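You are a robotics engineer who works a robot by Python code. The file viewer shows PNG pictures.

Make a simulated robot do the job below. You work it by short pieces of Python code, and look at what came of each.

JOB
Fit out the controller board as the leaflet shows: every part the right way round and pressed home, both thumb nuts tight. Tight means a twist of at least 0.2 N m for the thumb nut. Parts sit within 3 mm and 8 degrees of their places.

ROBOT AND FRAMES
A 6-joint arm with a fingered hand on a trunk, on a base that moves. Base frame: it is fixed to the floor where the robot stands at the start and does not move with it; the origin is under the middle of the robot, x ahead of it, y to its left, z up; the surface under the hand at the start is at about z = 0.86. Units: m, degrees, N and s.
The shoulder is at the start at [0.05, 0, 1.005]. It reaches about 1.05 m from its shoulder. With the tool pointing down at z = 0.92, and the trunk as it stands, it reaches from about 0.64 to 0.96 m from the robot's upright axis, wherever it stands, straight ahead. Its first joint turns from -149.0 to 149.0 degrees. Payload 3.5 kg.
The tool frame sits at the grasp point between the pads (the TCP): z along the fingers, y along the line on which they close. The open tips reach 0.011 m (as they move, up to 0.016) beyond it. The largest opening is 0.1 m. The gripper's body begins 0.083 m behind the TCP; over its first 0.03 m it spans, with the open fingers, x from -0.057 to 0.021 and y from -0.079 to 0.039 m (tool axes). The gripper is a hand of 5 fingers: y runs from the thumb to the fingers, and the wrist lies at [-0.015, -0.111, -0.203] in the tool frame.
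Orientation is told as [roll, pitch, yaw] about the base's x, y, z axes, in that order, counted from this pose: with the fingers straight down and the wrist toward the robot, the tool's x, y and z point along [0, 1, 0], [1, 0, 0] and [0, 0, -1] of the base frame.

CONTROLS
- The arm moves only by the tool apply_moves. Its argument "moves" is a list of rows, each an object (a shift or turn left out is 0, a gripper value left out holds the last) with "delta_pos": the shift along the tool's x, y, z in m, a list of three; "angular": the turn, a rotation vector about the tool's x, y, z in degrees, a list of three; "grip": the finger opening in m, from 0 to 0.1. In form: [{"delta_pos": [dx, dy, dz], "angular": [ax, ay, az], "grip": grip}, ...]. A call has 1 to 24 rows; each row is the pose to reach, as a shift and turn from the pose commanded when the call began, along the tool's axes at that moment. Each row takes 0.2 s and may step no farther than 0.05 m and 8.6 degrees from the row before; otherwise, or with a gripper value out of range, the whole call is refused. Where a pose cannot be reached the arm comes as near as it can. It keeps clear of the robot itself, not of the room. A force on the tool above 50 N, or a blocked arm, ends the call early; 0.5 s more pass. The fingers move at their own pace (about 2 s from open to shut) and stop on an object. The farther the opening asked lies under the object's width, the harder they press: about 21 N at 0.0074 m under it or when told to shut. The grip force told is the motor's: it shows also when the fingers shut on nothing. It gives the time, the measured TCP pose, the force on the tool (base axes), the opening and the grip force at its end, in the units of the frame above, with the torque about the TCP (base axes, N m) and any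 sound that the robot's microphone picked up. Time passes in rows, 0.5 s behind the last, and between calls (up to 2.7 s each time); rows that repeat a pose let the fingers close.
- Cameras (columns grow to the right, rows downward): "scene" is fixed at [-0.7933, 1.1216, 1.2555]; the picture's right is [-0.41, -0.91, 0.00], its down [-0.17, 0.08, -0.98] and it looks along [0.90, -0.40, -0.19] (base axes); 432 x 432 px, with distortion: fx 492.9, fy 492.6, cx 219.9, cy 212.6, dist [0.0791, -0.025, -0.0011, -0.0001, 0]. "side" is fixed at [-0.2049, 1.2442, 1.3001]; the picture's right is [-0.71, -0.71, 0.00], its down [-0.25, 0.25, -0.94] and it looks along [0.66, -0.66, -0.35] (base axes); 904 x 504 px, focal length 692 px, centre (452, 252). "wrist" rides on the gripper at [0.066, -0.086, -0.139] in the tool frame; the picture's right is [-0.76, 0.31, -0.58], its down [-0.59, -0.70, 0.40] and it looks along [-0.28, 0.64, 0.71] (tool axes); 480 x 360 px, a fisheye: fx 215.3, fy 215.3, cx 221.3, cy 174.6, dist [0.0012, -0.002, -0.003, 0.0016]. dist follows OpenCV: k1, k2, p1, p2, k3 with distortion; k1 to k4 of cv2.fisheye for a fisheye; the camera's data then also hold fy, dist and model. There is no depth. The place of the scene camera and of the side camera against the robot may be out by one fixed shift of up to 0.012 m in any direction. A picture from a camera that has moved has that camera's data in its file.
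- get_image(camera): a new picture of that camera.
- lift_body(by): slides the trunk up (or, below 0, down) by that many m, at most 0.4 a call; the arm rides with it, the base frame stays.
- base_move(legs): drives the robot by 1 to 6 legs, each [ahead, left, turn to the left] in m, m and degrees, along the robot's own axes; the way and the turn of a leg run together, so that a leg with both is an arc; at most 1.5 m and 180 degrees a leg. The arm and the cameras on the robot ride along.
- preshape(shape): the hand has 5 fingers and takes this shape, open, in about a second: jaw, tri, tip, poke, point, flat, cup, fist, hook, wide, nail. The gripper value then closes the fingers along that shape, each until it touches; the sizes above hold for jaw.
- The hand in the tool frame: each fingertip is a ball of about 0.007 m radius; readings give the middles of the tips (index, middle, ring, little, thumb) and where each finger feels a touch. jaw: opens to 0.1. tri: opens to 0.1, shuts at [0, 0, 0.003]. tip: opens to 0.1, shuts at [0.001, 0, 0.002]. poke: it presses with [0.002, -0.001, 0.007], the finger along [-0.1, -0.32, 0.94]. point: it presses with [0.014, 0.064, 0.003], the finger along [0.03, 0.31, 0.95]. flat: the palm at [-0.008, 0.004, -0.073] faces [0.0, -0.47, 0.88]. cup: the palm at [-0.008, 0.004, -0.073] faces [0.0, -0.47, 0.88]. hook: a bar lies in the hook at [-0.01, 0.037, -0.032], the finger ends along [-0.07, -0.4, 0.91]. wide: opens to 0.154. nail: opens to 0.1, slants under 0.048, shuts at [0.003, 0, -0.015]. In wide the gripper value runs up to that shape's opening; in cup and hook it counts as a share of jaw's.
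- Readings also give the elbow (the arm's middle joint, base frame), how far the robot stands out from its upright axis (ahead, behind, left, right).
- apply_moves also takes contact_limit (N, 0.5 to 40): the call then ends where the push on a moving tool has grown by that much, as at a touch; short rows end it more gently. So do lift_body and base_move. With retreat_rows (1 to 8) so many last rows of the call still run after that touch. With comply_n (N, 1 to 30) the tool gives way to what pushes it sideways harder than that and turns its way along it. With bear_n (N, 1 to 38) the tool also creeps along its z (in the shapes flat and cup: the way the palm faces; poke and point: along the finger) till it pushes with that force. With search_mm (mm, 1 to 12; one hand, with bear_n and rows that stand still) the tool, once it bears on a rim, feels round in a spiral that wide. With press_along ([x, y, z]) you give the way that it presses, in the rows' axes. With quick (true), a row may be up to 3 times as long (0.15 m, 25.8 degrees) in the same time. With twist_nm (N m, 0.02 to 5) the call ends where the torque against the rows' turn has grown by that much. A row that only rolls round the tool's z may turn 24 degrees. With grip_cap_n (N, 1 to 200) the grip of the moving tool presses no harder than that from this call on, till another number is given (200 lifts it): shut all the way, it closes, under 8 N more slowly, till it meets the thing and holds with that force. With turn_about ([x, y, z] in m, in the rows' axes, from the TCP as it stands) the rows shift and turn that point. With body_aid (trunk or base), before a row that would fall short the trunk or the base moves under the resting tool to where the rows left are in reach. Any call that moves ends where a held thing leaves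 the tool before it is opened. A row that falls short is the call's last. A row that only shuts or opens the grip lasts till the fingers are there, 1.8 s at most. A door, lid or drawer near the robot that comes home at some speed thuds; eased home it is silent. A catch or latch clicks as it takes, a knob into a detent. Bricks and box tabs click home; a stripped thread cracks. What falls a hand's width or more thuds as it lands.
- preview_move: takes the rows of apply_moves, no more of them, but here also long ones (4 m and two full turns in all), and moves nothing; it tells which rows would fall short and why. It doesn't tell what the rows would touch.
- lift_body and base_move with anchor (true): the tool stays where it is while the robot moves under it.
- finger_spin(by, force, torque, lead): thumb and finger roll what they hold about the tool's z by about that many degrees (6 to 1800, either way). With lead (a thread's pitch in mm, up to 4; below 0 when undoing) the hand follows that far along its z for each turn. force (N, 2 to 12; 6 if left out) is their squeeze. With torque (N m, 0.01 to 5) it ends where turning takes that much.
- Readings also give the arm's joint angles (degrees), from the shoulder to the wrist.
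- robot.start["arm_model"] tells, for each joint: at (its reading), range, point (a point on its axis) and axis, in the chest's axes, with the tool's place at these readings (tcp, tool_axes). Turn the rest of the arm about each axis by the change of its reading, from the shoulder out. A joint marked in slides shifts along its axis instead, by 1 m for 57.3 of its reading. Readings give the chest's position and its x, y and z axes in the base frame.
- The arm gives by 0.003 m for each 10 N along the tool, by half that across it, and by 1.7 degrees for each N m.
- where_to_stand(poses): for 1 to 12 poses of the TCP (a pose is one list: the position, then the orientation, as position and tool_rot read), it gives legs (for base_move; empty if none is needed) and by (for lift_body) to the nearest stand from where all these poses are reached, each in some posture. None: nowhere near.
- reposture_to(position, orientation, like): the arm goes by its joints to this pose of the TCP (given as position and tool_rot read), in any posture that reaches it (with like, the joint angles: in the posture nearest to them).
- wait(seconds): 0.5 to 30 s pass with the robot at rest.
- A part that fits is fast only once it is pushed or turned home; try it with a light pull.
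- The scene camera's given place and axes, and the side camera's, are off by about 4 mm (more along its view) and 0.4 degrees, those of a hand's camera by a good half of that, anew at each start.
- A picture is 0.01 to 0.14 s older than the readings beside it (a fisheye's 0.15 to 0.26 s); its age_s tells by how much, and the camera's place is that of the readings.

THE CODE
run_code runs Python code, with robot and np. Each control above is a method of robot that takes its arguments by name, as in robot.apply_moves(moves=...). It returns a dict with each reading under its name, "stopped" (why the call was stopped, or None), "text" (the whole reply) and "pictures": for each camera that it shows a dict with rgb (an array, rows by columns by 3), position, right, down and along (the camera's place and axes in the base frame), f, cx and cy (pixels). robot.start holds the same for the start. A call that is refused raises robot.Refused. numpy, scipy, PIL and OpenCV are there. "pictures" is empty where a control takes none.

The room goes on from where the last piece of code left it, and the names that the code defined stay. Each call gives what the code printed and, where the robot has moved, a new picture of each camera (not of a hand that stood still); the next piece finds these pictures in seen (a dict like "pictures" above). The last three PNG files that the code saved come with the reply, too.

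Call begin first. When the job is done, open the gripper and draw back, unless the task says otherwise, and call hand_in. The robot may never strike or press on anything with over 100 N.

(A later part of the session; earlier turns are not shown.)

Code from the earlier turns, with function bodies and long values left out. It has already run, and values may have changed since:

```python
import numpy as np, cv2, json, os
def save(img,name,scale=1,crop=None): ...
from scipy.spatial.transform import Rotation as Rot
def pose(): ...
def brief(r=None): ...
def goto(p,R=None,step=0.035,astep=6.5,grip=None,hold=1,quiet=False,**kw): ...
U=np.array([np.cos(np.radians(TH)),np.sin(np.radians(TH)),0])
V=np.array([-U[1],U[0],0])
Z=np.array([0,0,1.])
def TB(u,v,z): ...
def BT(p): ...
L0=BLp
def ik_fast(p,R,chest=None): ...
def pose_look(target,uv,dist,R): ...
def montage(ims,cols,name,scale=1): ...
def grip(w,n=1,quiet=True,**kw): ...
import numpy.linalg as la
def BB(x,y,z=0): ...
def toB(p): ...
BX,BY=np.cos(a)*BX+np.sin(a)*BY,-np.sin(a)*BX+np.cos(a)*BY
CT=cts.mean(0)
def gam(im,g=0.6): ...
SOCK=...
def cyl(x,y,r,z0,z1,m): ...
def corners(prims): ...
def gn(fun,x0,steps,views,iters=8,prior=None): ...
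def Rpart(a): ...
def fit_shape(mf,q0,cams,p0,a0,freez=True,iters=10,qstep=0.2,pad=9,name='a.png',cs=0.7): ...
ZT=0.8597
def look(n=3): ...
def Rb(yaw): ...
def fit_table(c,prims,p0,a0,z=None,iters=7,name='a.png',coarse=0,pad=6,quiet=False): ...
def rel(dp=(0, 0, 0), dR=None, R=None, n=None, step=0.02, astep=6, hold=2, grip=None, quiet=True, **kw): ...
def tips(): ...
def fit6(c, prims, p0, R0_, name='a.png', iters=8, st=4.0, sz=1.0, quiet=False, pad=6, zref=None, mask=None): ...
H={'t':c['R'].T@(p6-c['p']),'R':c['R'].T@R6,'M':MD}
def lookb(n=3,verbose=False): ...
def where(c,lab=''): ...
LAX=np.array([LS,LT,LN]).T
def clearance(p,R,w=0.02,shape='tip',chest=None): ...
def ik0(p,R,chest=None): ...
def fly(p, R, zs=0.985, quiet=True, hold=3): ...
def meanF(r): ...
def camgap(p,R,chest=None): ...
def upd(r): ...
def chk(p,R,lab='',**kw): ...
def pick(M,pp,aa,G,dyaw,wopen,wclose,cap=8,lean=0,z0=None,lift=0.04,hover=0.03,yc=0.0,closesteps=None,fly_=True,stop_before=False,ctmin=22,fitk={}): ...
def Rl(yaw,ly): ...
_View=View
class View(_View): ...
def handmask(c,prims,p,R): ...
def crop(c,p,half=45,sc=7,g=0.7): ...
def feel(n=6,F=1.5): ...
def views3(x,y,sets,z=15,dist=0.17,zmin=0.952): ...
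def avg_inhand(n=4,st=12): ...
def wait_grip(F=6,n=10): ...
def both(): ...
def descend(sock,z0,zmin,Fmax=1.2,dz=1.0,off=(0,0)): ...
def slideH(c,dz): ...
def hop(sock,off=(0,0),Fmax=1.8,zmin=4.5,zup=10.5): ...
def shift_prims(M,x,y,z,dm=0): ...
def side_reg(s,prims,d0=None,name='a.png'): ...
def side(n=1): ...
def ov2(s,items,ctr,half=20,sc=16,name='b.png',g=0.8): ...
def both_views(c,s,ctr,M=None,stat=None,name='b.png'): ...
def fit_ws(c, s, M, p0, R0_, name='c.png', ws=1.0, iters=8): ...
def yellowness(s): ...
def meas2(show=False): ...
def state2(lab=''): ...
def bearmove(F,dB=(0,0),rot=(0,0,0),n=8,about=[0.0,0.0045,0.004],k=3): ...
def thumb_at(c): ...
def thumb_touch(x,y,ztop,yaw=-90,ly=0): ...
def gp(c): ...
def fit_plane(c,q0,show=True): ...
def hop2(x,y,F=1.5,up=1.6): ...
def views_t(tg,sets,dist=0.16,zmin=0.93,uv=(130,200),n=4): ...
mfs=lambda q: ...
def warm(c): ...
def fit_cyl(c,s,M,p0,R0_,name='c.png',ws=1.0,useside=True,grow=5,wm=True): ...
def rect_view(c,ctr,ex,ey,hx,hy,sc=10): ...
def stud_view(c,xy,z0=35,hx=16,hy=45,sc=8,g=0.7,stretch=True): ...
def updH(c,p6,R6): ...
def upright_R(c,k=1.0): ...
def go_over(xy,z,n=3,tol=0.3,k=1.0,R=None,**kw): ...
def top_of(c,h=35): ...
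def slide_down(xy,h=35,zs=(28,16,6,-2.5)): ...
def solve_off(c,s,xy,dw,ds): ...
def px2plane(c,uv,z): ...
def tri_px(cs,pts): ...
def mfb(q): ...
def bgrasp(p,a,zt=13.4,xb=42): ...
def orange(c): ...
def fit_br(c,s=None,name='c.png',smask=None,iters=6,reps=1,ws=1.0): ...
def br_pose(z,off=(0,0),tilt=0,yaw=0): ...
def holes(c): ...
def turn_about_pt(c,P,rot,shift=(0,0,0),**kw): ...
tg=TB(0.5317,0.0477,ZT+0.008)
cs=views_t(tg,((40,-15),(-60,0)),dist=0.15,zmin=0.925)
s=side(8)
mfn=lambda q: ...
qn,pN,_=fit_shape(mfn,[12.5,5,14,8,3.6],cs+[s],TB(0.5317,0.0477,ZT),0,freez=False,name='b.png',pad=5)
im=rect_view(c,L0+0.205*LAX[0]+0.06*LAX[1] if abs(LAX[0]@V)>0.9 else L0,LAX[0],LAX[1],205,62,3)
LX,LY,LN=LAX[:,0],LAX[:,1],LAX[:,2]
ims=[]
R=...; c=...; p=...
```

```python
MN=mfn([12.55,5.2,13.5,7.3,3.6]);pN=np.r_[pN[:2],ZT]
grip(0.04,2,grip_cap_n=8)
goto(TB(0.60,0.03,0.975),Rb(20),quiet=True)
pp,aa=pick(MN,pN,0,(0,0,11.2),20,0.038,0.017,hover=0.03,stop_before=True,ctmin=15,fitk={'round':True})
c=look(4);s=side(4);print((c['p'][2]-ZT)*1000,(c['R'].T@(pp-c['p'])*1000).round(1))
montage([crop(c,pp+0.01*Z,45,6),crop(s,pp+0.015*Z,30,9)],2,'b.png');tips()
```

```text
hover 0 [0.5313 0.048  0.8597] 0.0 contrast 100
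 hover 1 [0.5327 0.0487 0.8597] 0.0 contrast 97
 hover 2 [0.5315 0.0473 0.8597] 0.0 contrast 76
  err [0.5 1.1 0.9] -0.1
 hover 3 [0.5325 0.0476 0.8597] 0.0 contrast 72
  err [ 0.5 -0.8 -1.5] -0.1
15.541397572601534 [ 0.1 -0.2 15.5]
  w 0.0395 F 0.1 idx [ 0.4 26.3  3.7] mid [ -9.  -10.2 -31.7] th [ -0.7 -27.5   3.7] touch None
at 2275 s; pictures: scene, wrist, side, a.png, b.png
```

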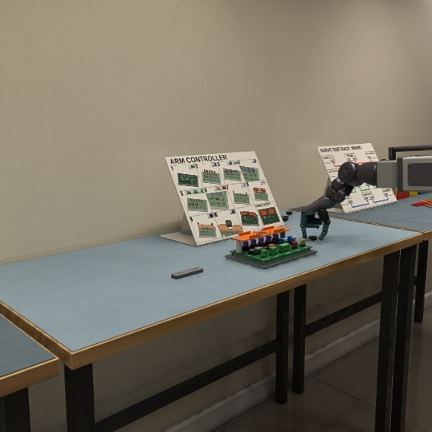

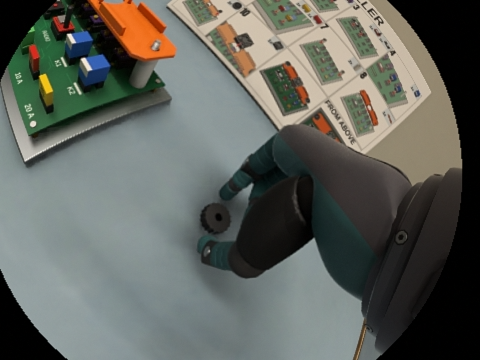

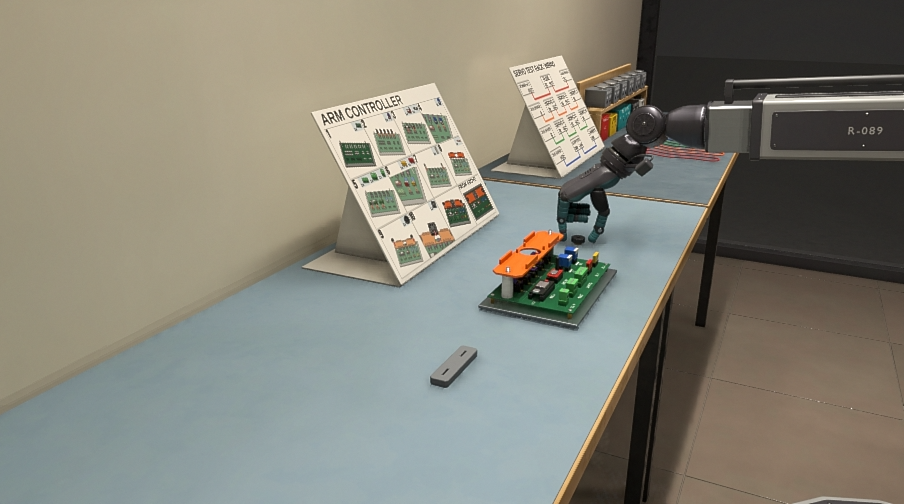

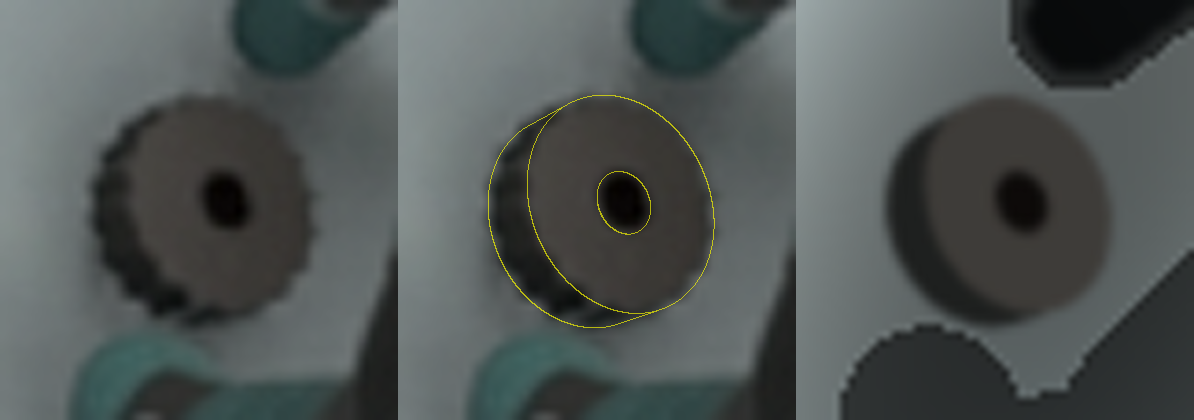

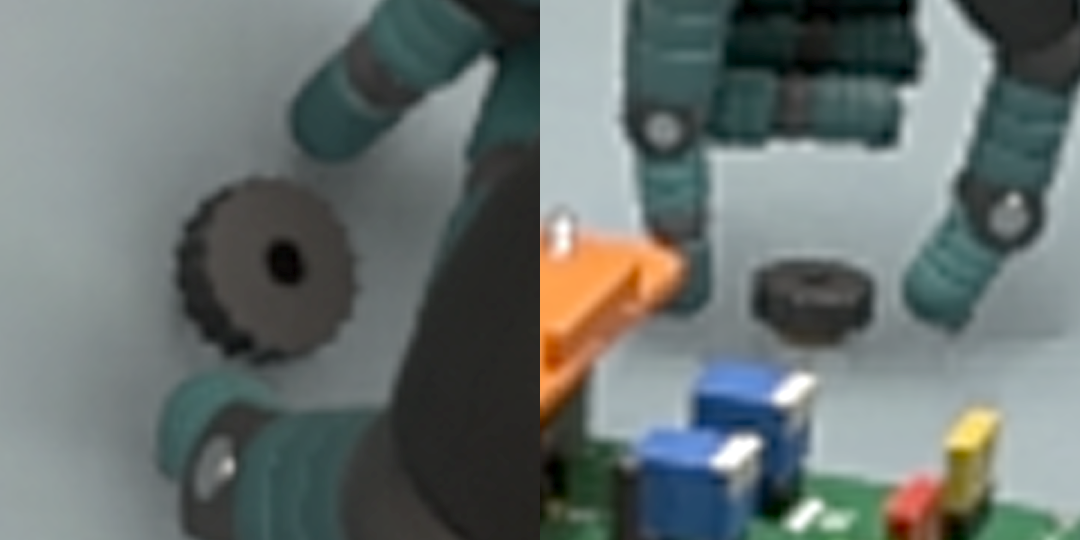

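```python
def settle_low(wn,back=0.0012,mx=0.006):
    grip(wn,2);upd(robot.wait(seconds=0.6));tips()
    r=rel([0,0,-mx],step=0.0006,hold=2,contact_limit=1.8)
    c=look(2);print('touch: tcp above table',round((c['p'][2]-ZT)*1000,1),bool(r['stopped']));tips()
    rel([0,0,back],hold=3);r=upd(robot.wait(seconds=0.6));c=look(4);print('now',round((c['p'][2]-ZT)*1000,1));tips();return c
c=settle_low(0.031)
pp,aa=fit_table(c,MN,pp,0,name=None);e=c['R'].T@(pp-c['p'])*1000
if np.hypot(e[0]-0.6,e[1]+0.3)>0.7: rel(c['R']@np.array([e[0]-0.6,e[1]+0.3,0])/1000,hold=3);c=look(4);pp,aa=fit_table(c,MN,pp,0,name=None)
for wd in (0.025,0.016): grip(wd,2,grip_cap_n=8);tips()
upd(robot.wait(seconds=0.8));tips()
c=look(4);p6,R6=fit6(c,MN,pp,Rpart(0),sz=0.1,zref=ZT,name='a.png',st=6)
H.clear();H.update(t=c['R'].T@(p6-c['p']),R=c['R'].T@R6,M=MN)
s=side(4);montage([crop(c,pp+0.01*Z,45,6),crop(s,pp+0.015*Z,30,9)],2,'b.png')
```

```text
w 0.0348 F 0.0 idx [-0.4 22.2  3.8] mid [ -8.7 -12.6 -31.9] th [ -0.1 -23.9   2.5] touch None
time_s=2279.1 position=[0.4883, 0.2156, 0.8714] tool_rot=[0.0, -0.1, 38.9] wrist_force=[0.0, 0.5, 1.5] ft_torque=[-0.04, 0.01, 0.02] width=0.0348 grasp_force=0.1 joint angles=[-0.6, 84.5, 0.0, 2.8, 16.5, -50.6, -28.0] STOPPED:stopped in row 7: the force on the tool changed by as much as was asked; the commanded pose now lies on the row's line, as far along as the tool got | touch: [-, -, -, -, [0.004, -0.0258, 0.0119]] | joints allow a turn about the tool's z of: [150.0, -120.0] | stopped in row 7: the force on the tool changed by as much as was asked; the commanded pose now lies on the row's line, as far along as the tool got
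touch: tcp above table 12.2 True
  w 0.0348 F 0.1 idx [-0.4 22.2  3.8] mid [ -8.7 -12.6 -31.9] th [ -0.1 -23.9   2.5] touch [None, None, None, None, [4.0, -25.8, 11.9]]
now 13.8
  w 0.0346 F 0.0 idx [-0.4 22.2  3.8] mid [ -8.7 -12.6 -31.9] th [ -0.1 -23.9   2.5] touch None
fit [0.5336 0.0486 0.8597] a 96.5 rms 4.6 sd [    0.05     0.05 22037.38] in tool mm [ 0.7  0.4 13.8]
fit [0.5336 0.0486 0.8597] a 0.0 rms 4.5 sd [    0.05     0.05 21380.06] in tool mm [ 0.7  0.4 13.8]
  w 0.0243 F 2.8 idx [ 1.2 18.5  3.8] mid [ -8.6 -15.7 -41.4] th [  0.3 -18.1   1.4] touch [[2.1, 14.3, 3.7], None, None, None, [1.7, -11.5, 3.2]]
  w 0.0259 F 3.5 idx [ 0.5 19.7  2.4] mid [ -7.6 -14.7 -42. ] th [  0.3 -17.1   2.9] touch [[1.9, 15.8, 3.0], None, None, None, [1.3, -10.7, 3.8]]
  w 0.026 F 3.8 idx [ 0.5 19.7  2.4] mid [ -7.6 -14.7 -42. ] th [  0.3 -17.1   2.9] touch [[2.3, 15.0, 3.5], None, None, None, [2.5, -11.4, 2.5]]
fit6 in tool [ 1.6  3.6 13.8] axis in tool deg [ 1.9 -2.6] a 168.1 rel yaw -147.9 rms 4.0 sd [0.11 0.06 0.1  0.85 0.62 5.86]
at 2285 s; pictures: scene, wrist, side, a.png, b.png
```

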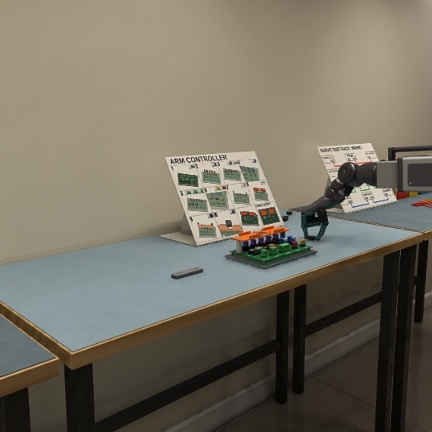

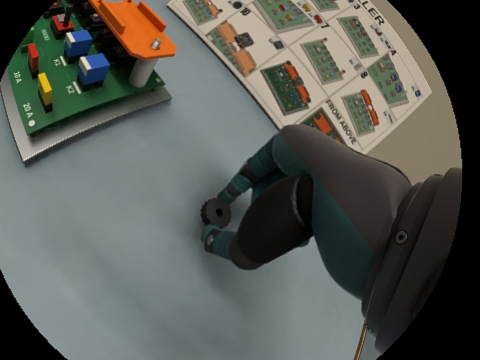

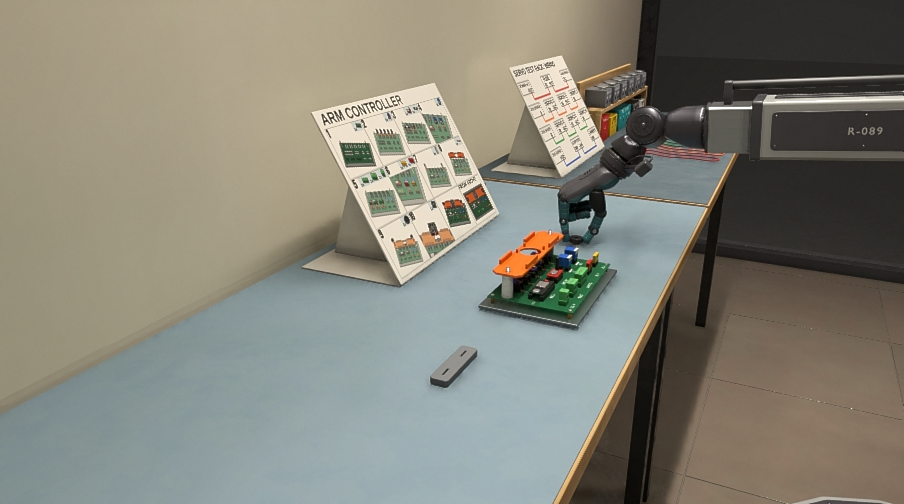

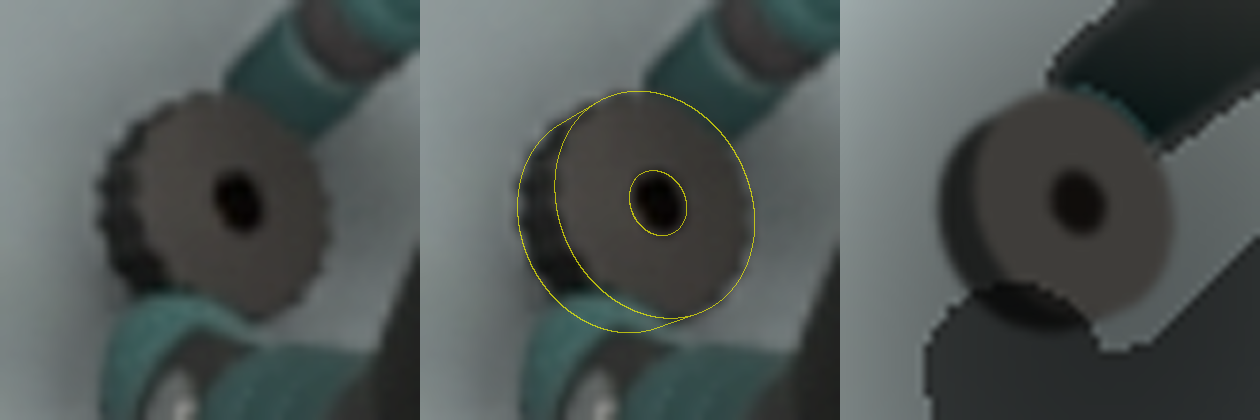

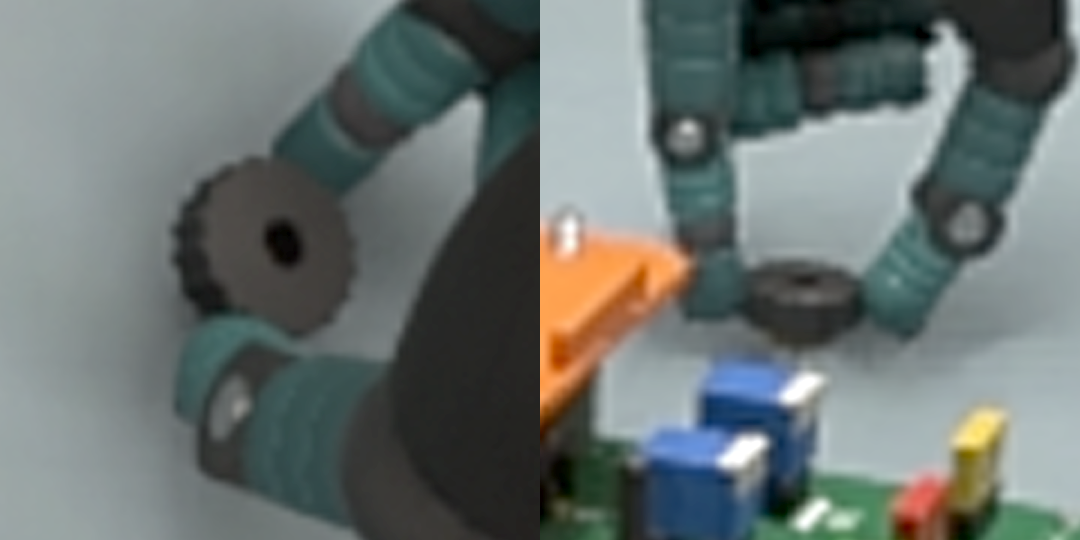

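```python
def fit_nut(c,s,name='c.png',ws=1.0,zs=0.3,M=None,smask=True,st=8):
    M=H['M'] if M is None else M
    p0=c['p']+c['R']@H['t'];R0_=c['R']@H['R'];zr=p0[2]
    for rep in range(2):
        m=cv2.erode(handmask(c,M,p0,R0_),np.ones((3,3),np.uint8))
        vs=[View(c,M,p0,R0_,pad=5,mask=m)]
        if s is not None:
            I=s['rgb'].astype(float);teal=((I[...,1]-I[...,0]>12)&(I.mean(2)<120)).astype(np.uint8)
            ms=1-cv2.dilate(teal,np.ones((3,3),np.uint8)).astype(np.float32)
            vs.append(_View(s,M,p0,R0_,3,4,ms,0.65))
        piv=p0+R0_@corners(M).mean(0)/1000
        def unp(x):
            dR=Rot.from_rotvec([x[3],x[4],0],degrees=True).as_matrix();return piv+dR@(p0-piv)+x[:3]/1000,dR@R0_
        x,rms,sd=gn(lambda x:np.concatenate([w_*v_.resid(M,*unp(x)) for v_,w_ in zip(vs,(1,ws))]),np.zeros(5),[0.3,0.3,0.3,1.2,1.2],vs,8,lambda x:np.r_[(unp(x)[0][2]-zr)*1000/zs*16,np.degrees(unp(x)[1][:2,2])/st*16])
        p0,R0_=unp(x)
    ims=[]
    for v_ in vs: ims+=v_.show(M,p0,R0_)
    if name: montage(ims,3,name)
    updH(c,p0,R0_)
    print('at',toB(p0).round(2),'tilt',np.degrees([R0_[:,2]@BX,R0_[:,2]@BY]).round(1),'tool',(H['t']*1000).round(1),'axis',np.degrees(H['R'][:2,2]).round(1),'rms',round(rms,1),sd.round(2))
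    return p0,R0_
rel([0,0,0.012],step=0.003,hold=0);rel([0,0,0.025],step=0.008,hold=3);upd(robot.wait(seconds=1));tips()
c=look(6);s=side(6);fit_nut(c,s)
montage([crop(c,c['p'],45,6),crop(s,c['p'],30,9)],2,'b.png')
```

```text
w 0.026 F 3.4 idx [ 0.5 19.7  2.4] mid [ -7.6 -14.7 -42. ] th [  0.3 -17.1   2.9] touch [[2.2, 14.7, 3.3], None, None, None, [3.2, -10.6, 2.5]]
at [225.42  30.4   17.87] tilt [1.5 1.3] tool [ 2.5  2.6 13.8] axis [-1.9  0.8] rms 3.8 [0.07 0.04 0.08 0.42 0.34]
at 2288 s; pictures: scene, wrist, side, c.png, b.png
```

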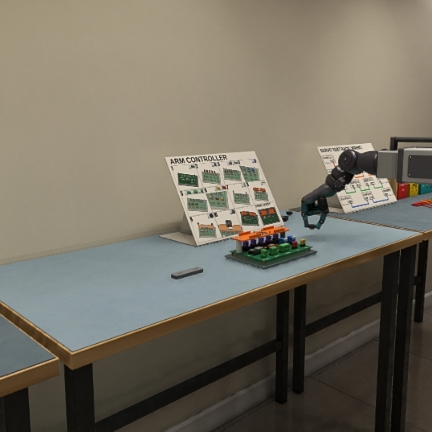

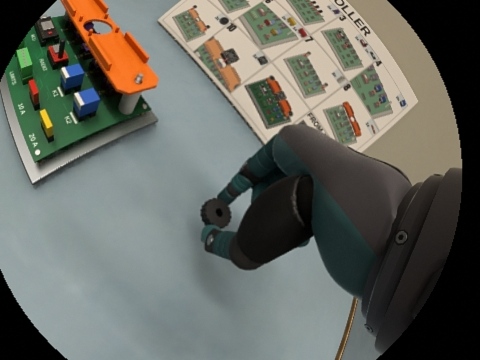

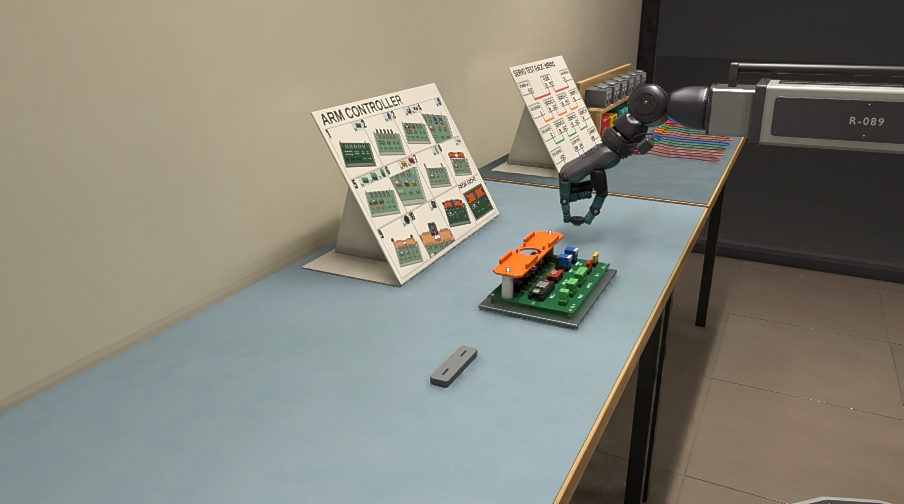

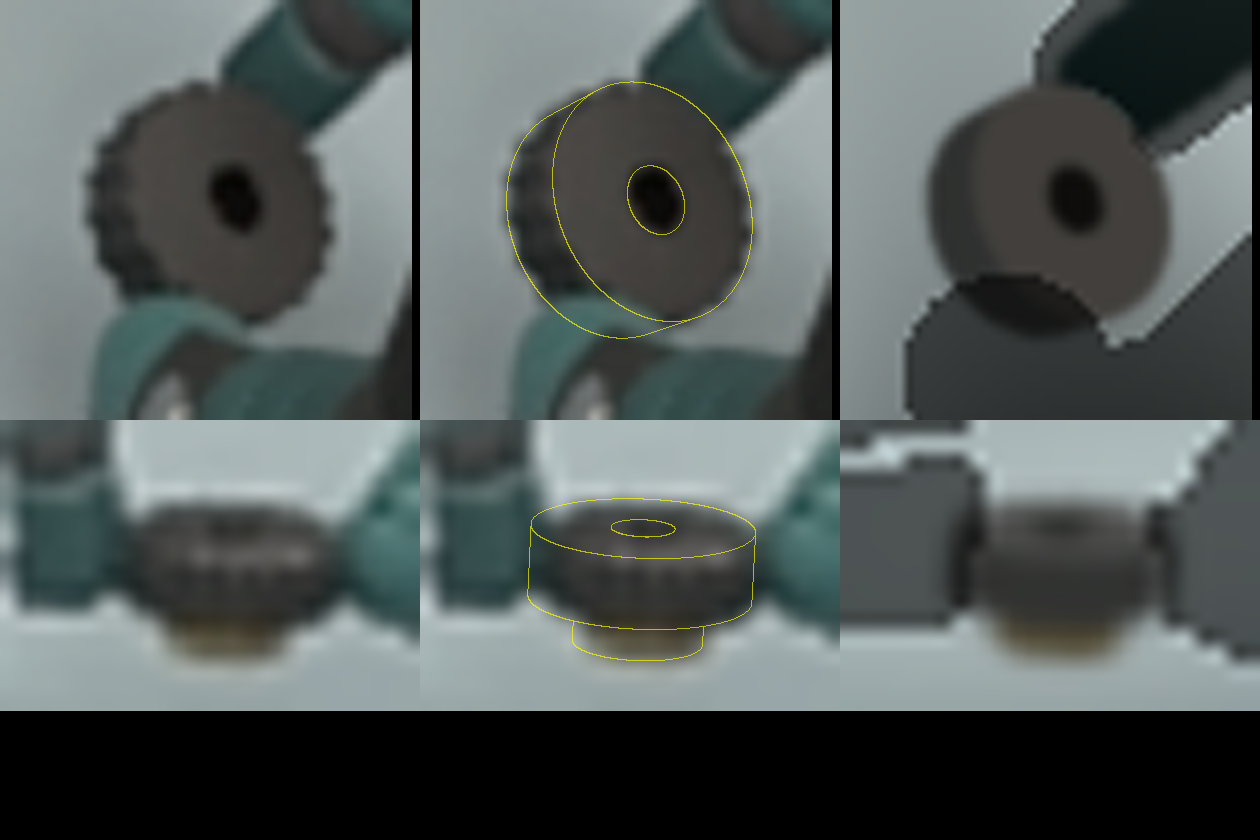

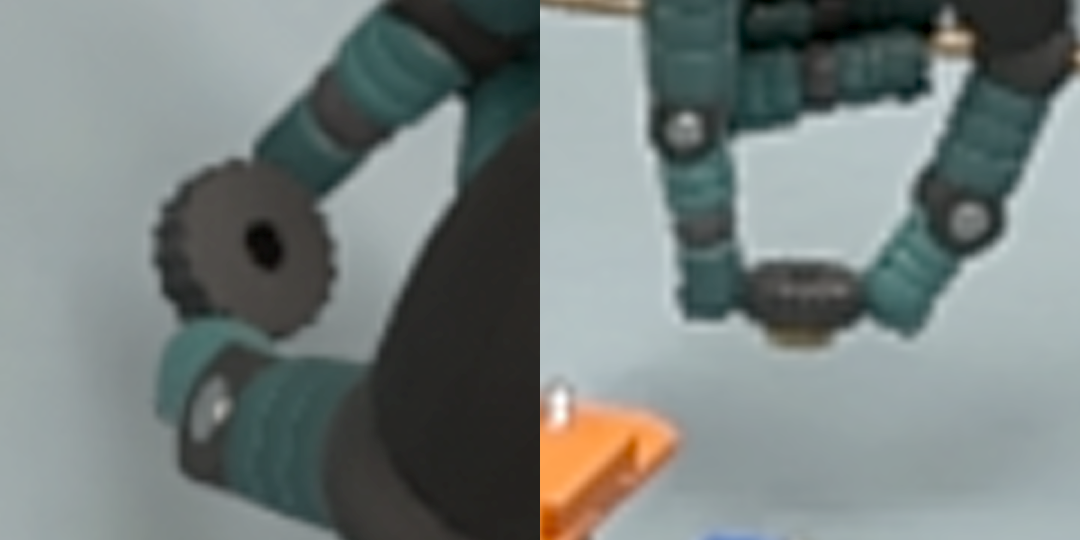

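```python
Rs=Rb(25)
p0,_=pose();goto(np.r_[p0[:2],0.965],step=0.012,quiet=True)
goto(BB(*SOCK['SR'],66)-Rs@H['t'],Rs,step=0.012,astep=2,quiet=True,hold=3);tips()
c=lookb(4);s=side(4);fit_nut(c,s,name=None)
c=go_over(SOCK['SR'],52,k=0.6)
c=lookb(6);s=side(6);fit_nut(c,s);tips()
montage([stud_view(cc,SOCK['SR'],z0=52,hy=25,hx=24,sc=10,g=0.55)[0] for cc in(c,s)],2,'a.png')
```

```text
w 0.0263 F 4.1 idx [ 0.5 19.7  2.4] mid [ -7.6 -14.7 -42. ] th [ -0.5 -18.    2. ] touch [[1.8, 15.0, 2.9], None, None, None, [2.4, -11.0, 3.0]]
at [94.79 37.4  66.77] tilt [0.7 0.3] tool [ 2.5  2.7 13.5] axis [-0.8 -0.2] rms 7.8 [0.1  0.07 0.1  0.62 0.56]
 part at [94.15 38.29 52.04] a 172.9 tilt [0.2 0.3]
at [93.86 38.04 52.26] tilt [1.8 0. ] tool [ 2.9  2.6 13.2] axis [-2.1 -1.1] rms 7.1 [0.1  0.07 0.11 0.71 0.58]
  w 0.0263 F 3.1 idx [ 0.5 19.7  2.4] mid [ -7.6 -14.7 -42. ] th [ -0.5 -18.    2. ] touch [[2.2, 14.4, 2.4], None, None, None, [3.3, -10.5, 3.4]]
at 2295 s; pictures: scene, wrist, side, c.png, a.png
```

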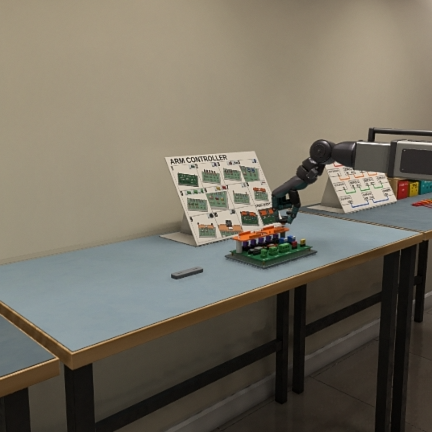

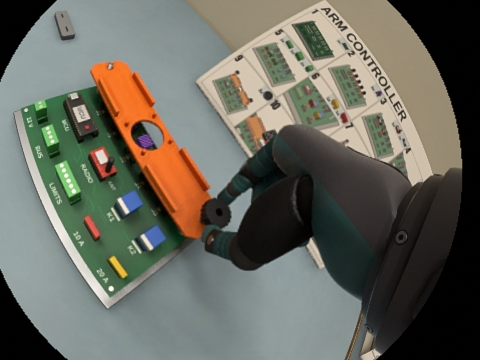

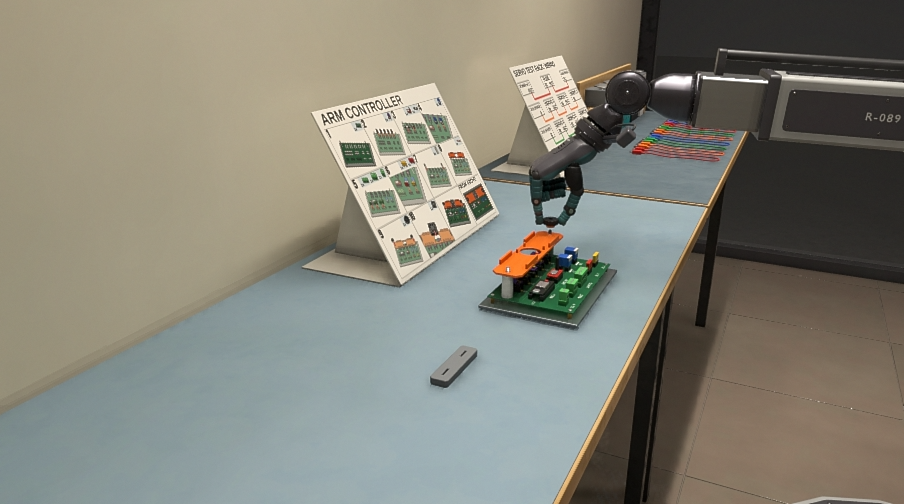

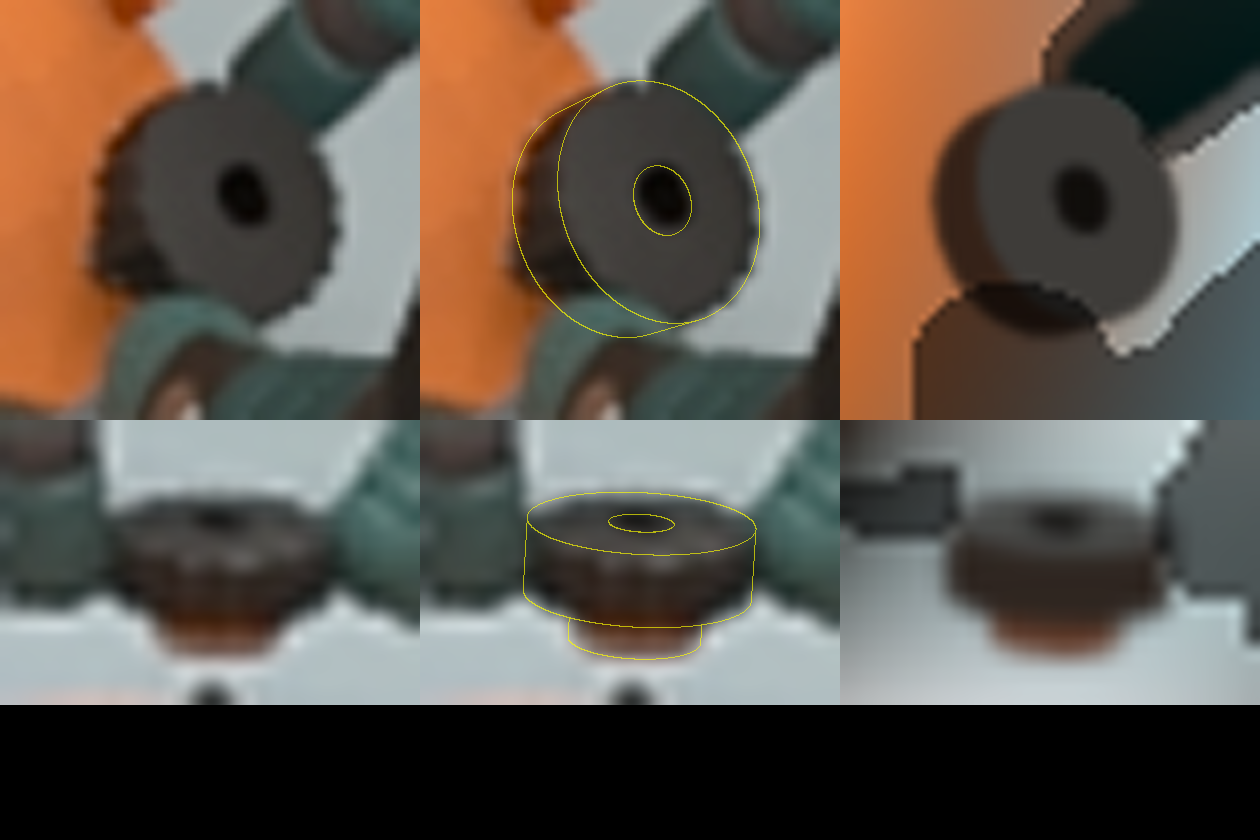

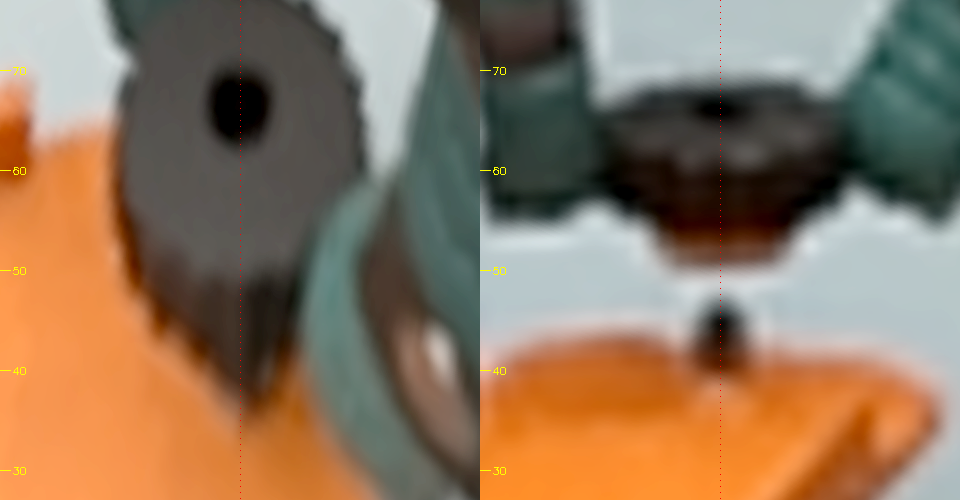

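```python
r=rel([0,0,-0.012],step=0.0007,hold=2,contact_limit=1.8)
r=upd(robot.wait(seconds=0.6));print(BT(meanF(r)).round(1));tips()
c=lookb(6);s=side(6);where(c);fit_nut(c,s,zs=1.0)
montage([stud_view(cc,SOCK['SR'],z0=50,hy=25,hx=24,sc=10,g=0.55)[0] for cc in(c,s)],2,'a.png')
```

```text
time_s=2298.3 position=[0.4554, 0.3444, 0.9376] tool_rot=[-0.6, 0.4, 43.6] wrist_force=[1.8, 1.3, 0.1] ft_torque=[0.0, -0.02, -0.02] width=0.0206 grasp_force=3.5 joint angles=[-13.8, 91.6, 0.0, 4.2, 8.9, -55.9, -15.7] STOPPED:stopped in row 15: the force on the tool changed by as much as was asked; the commanded pose now lies on the row's line, as far along as the tool got | touch: [[0.0022, 0.0149, 0.0028], -, -, -, [0.0013, -0.0112, 0.0026]] | joints allow a turn about the tool's z of: [130.0, -110.0] | stopped in row 15: the force on the tool changed by as much as was asked; the commanded pose now lies on the row's line, as far along as the tool got
[ 2.1  0.  -0.3]
  w 0.0244 F 3.7 idx [ 0.3 20.1  4.5] mid [ -8.5 -15.  -45.9] th [ -0.2 -15.9   1.5] touch [[1.4, 14.7, 3.7], None, None, None, [2.3, -10.4, 2.4]]
 part at [94.05 37.97 44.23] a 172.9 tilt [1.7 0. ]
at [93.9  38.57 43.23] tilt [1.5 1. ] tool [ 2.8  3.2 14.2] axis [-2.4 -0.1] rms 6.6 [0.14 0.07 0.17 0.76 0.63]
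at 2299 s; pictures: scene, wrist, side, c.png, a.png
```

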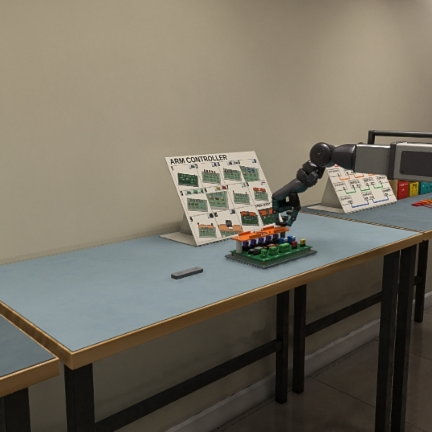

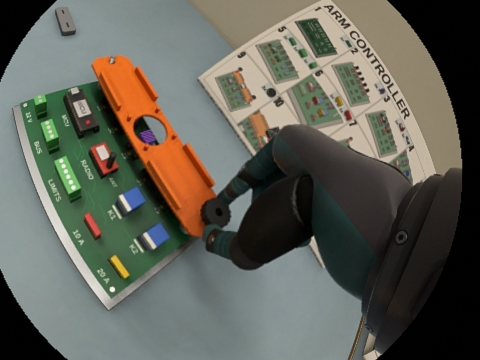

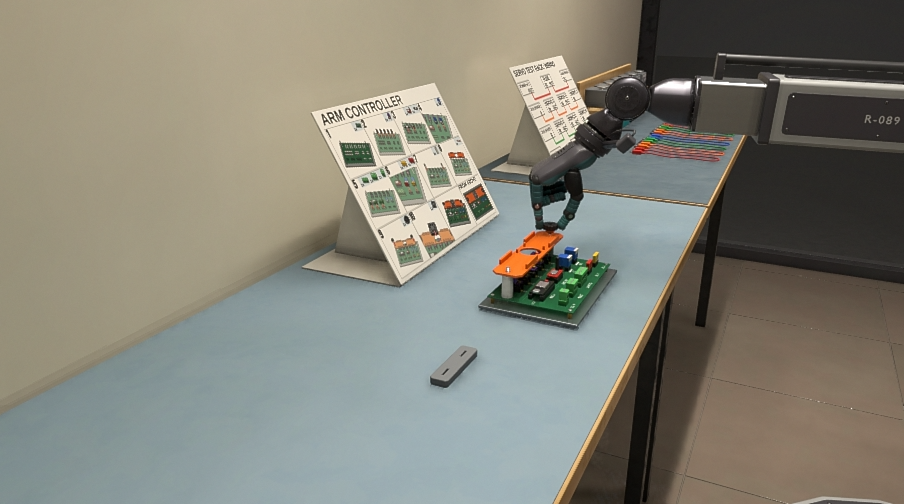

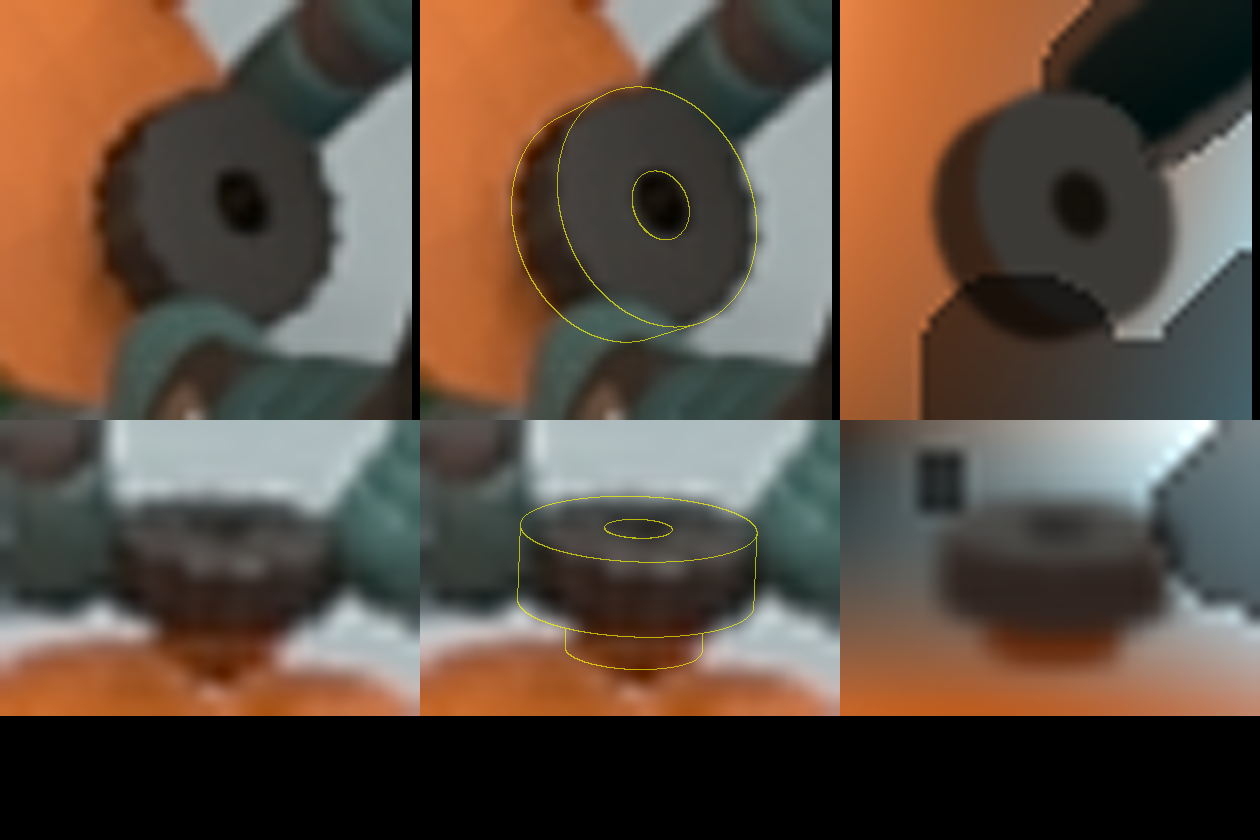

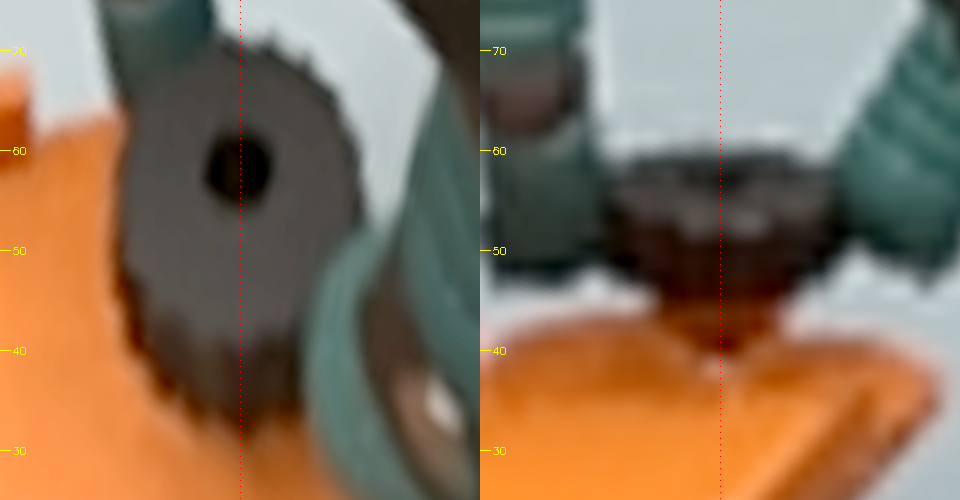

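```python
def twist(deg,about,F=1.5,step=7,hold=2,**kw):
    n=int(np.ceil(abs(deg)/step));R=pose()[1];ax=R.T@-Z
    rows=[{'angular':(ax*deg*k/n).tolist()} for k in range(1,n+1)];rows+=[rows[-1]]*hold
    if F: kw.update(bear_n=F,press_along=ax.tolist())
    r=upd(robot.apply_moves(moves=rows,turn_about=list(map(float,about)),**kw));brief(r);return r
rel(0.0009*U,hold=3);r=upd(robot.wait(seconds=0.6));print(BT(meanF(r)).round(1))
c=lookb(3);ab=c['R'].T@(BB(*SOCK['SR'],53)-c['p']);print((ab*1000).round(1))
r=twist(56,ab,twist_nm=0.12)
c=lookb(4);s=side(4);print((c['R'].T@(BB(*SOCK['SR'],53)-c['p'])*1000).round(1));tips();fit_nut(c,s,zs=1.0)
r=rel([0,0,0.0025],step=0.0005,hold=2,contact_limit=2.0);r=upd(robot.wait(seconds=0.6));print('pull',BT(meanF(r)).round(1))
c=lookb(4);s=side(4);fit_nut(c,s,zs=1.0,name=None)
montage([stud_view(cc,SOCK['SR'],z0=50,hy=25,hx=24,sc=10,g=0.55)[0] for cc in(c,s)],2,'a.png')
```

```text
[-0.1 -0.1  0.2]
[2.9 2.1 4.1]
time_s=2303.1 position=[0.4538, 0.3457, 0.9359] tool_rot=[-0.5, 0.1, -12.3] wrist_force=[-0.8, -4.8, 1.6] ft_torque=[-0.02, -0.01, 0.03] width=0.0217 grasp_force=8.5 joint angles=[-24.3, 91.4, 0.0, 5.5, -31.0, -70.7, 58.6] | mean force: [-0.83, -3.17, 1.25] | touch: [[0.0017, 0.0137, 0.0046], -, -, -, [0.0017, -0.0114, 0.0017]] | joints allow a turn about the tool's z of: [70.0, -170.0]
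[3.2 2.  3.3]
  w 0.0217 F 8.5 idx [-0.2 18.4  3.8] mid [ -8.8 -14.9 -49.3] th [ -1.  -16.6   2.7] touch [[1.7, 13.7, 4.6], None, None, None, [1.7, -11.4, 1.7]]
at [94.58 40.   42.86] tilt [ 0.1 -7.5] tool [ 3.9  4.  13.4] axis [-4.4 -6.5] rms 7.8 [0.15 0.15 0.2  0.74 1.17]
time_s=2304.2 position=[0.4533, 0.3452, 0.9364] tool_rot=[-0.5, 0.2, -12.3] wrist_force=[-0.3, -3.9, 0.0] ft_torque=[-0.01, -0.04, 0.01] width=0.0215 grasp_force=7.9 joint angles=[-24.3, 91.4, 0.0, 5.5, -31.0, -70.8, 58.6] STOPPED:stopped in row 3: the force on the tool changed by as much as was asked; the commanded pose now lies on the row's line, as far along as the tool got | touch: [[0.0022, 0.0143, 0.0025], -, -, -, [0.0031, -0.0111, 0.0026]] | joints allow a turn about the tool's z of: [70.0, -170.0] | stopped in row 3: the force on the tool changed by as much as was asked; the commanded pose now lies on the row's line, as far along as the tool got
pull [-1.5 -3.4 -0.2]
at [94.54 39.72 42.92] tilt [ 0.4 -5.8] tool [ 4.2  4.  13.6] axis [-3.8 -4.9] rms 7.8 [0.15 0.15 0.21 0.72 1.07]
at 2305 s; pictures: scene, wrist, side, c.png, a.png
```

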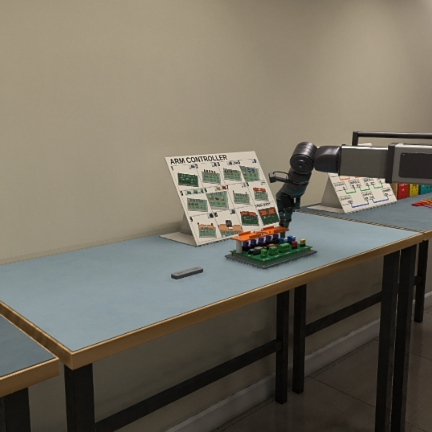

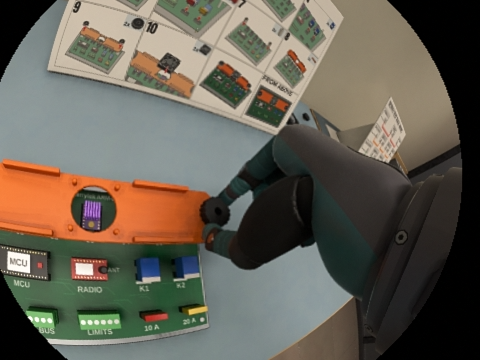

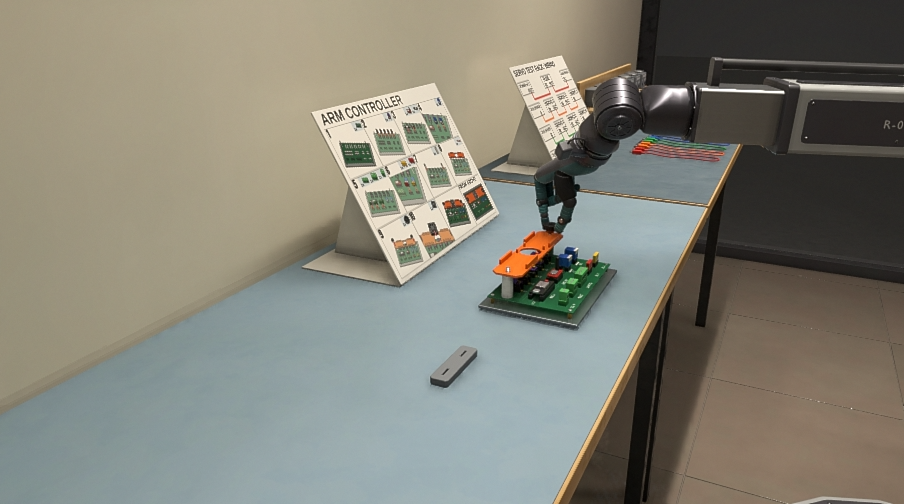

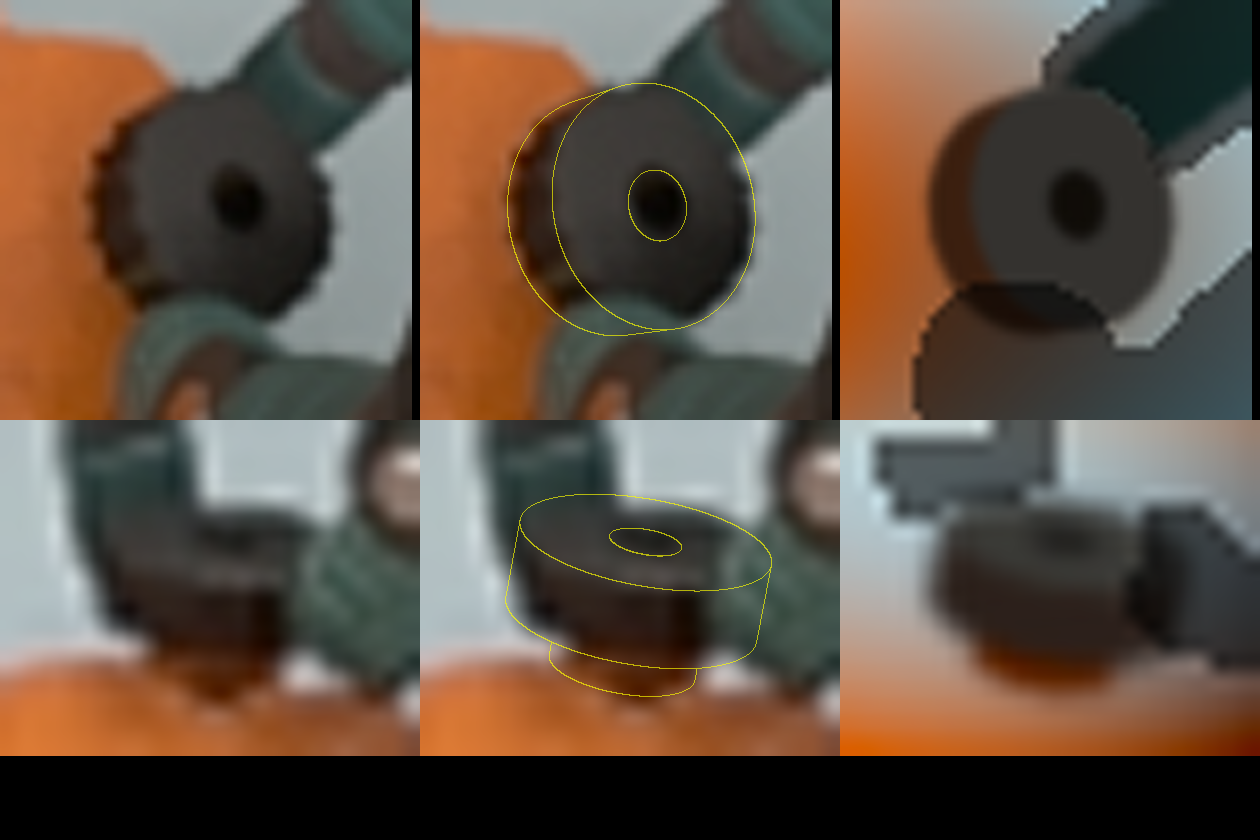

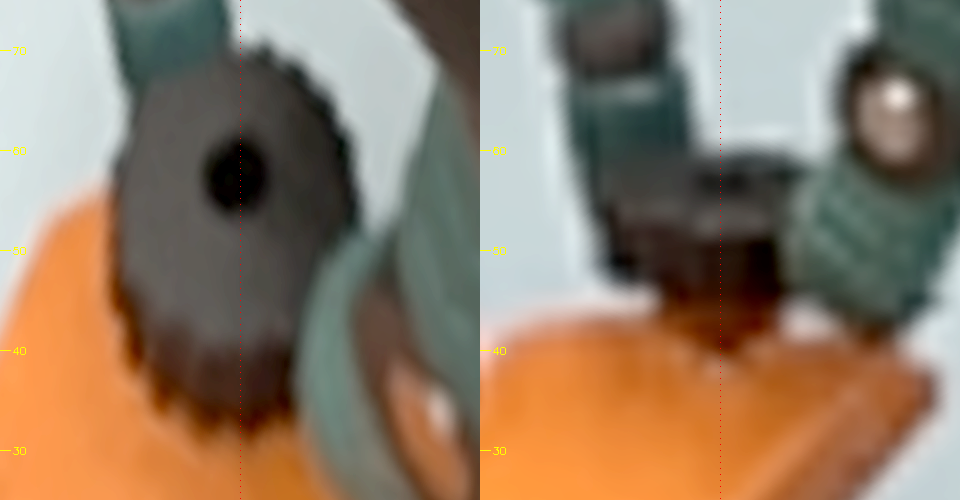

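```python
def relieve(n=3,g=0.00035,th=0.7,z=False):
    for k in range(n):
        r=upd(robot.wait(seconds=0.8));f=meanF(r)*[1,1,1 if z else 0];print('  force',BT(meanF(r)).round(1))
        if la.norm(f)<th: break
        rel(f*g if la.norm(f)*g<0.0015 else f/la.norm(f)*0.0015,hold=2)
relieve()
c=lookb(3);print(toB(c['p']).round(1))
r=rel([0,0,0.002],step=0.0005,hold=2);r=upd(robot.wait(seconds=0.8));print('pull',BT(meanF(r)).round(1));tips()
c=lookb(4);s=side(6);print(toB(c['p']).round(1))
montage([stud_view(cc,SOCK['SR'],z0=50,hy=25,hx=24,sc=10,g=0.55)[0] for cc in(c,s)],2,'a.png')
```

```text
force [-1.6 -3.  -0. ]
  force [-0.9 -2.3 -0.1]
  force [-1.9 -1.  -0.2]
[96.7 34.2 56.3]
pull [ 0.2 -0.1 -1.3]
  w 0.0206 F 3.7 idx [-0.3 18.2  4.1] mid [ -8.  -14.  -42.2] th [ -0.2 -16.4   2.8] touch [[1.5, 13.2, 4.2], None, None, None, [3.1, -11.3, 3.1]]
[97.8 34.2 58.1]
at 2313 s; pictures: scene, wrist, side, a.png
```

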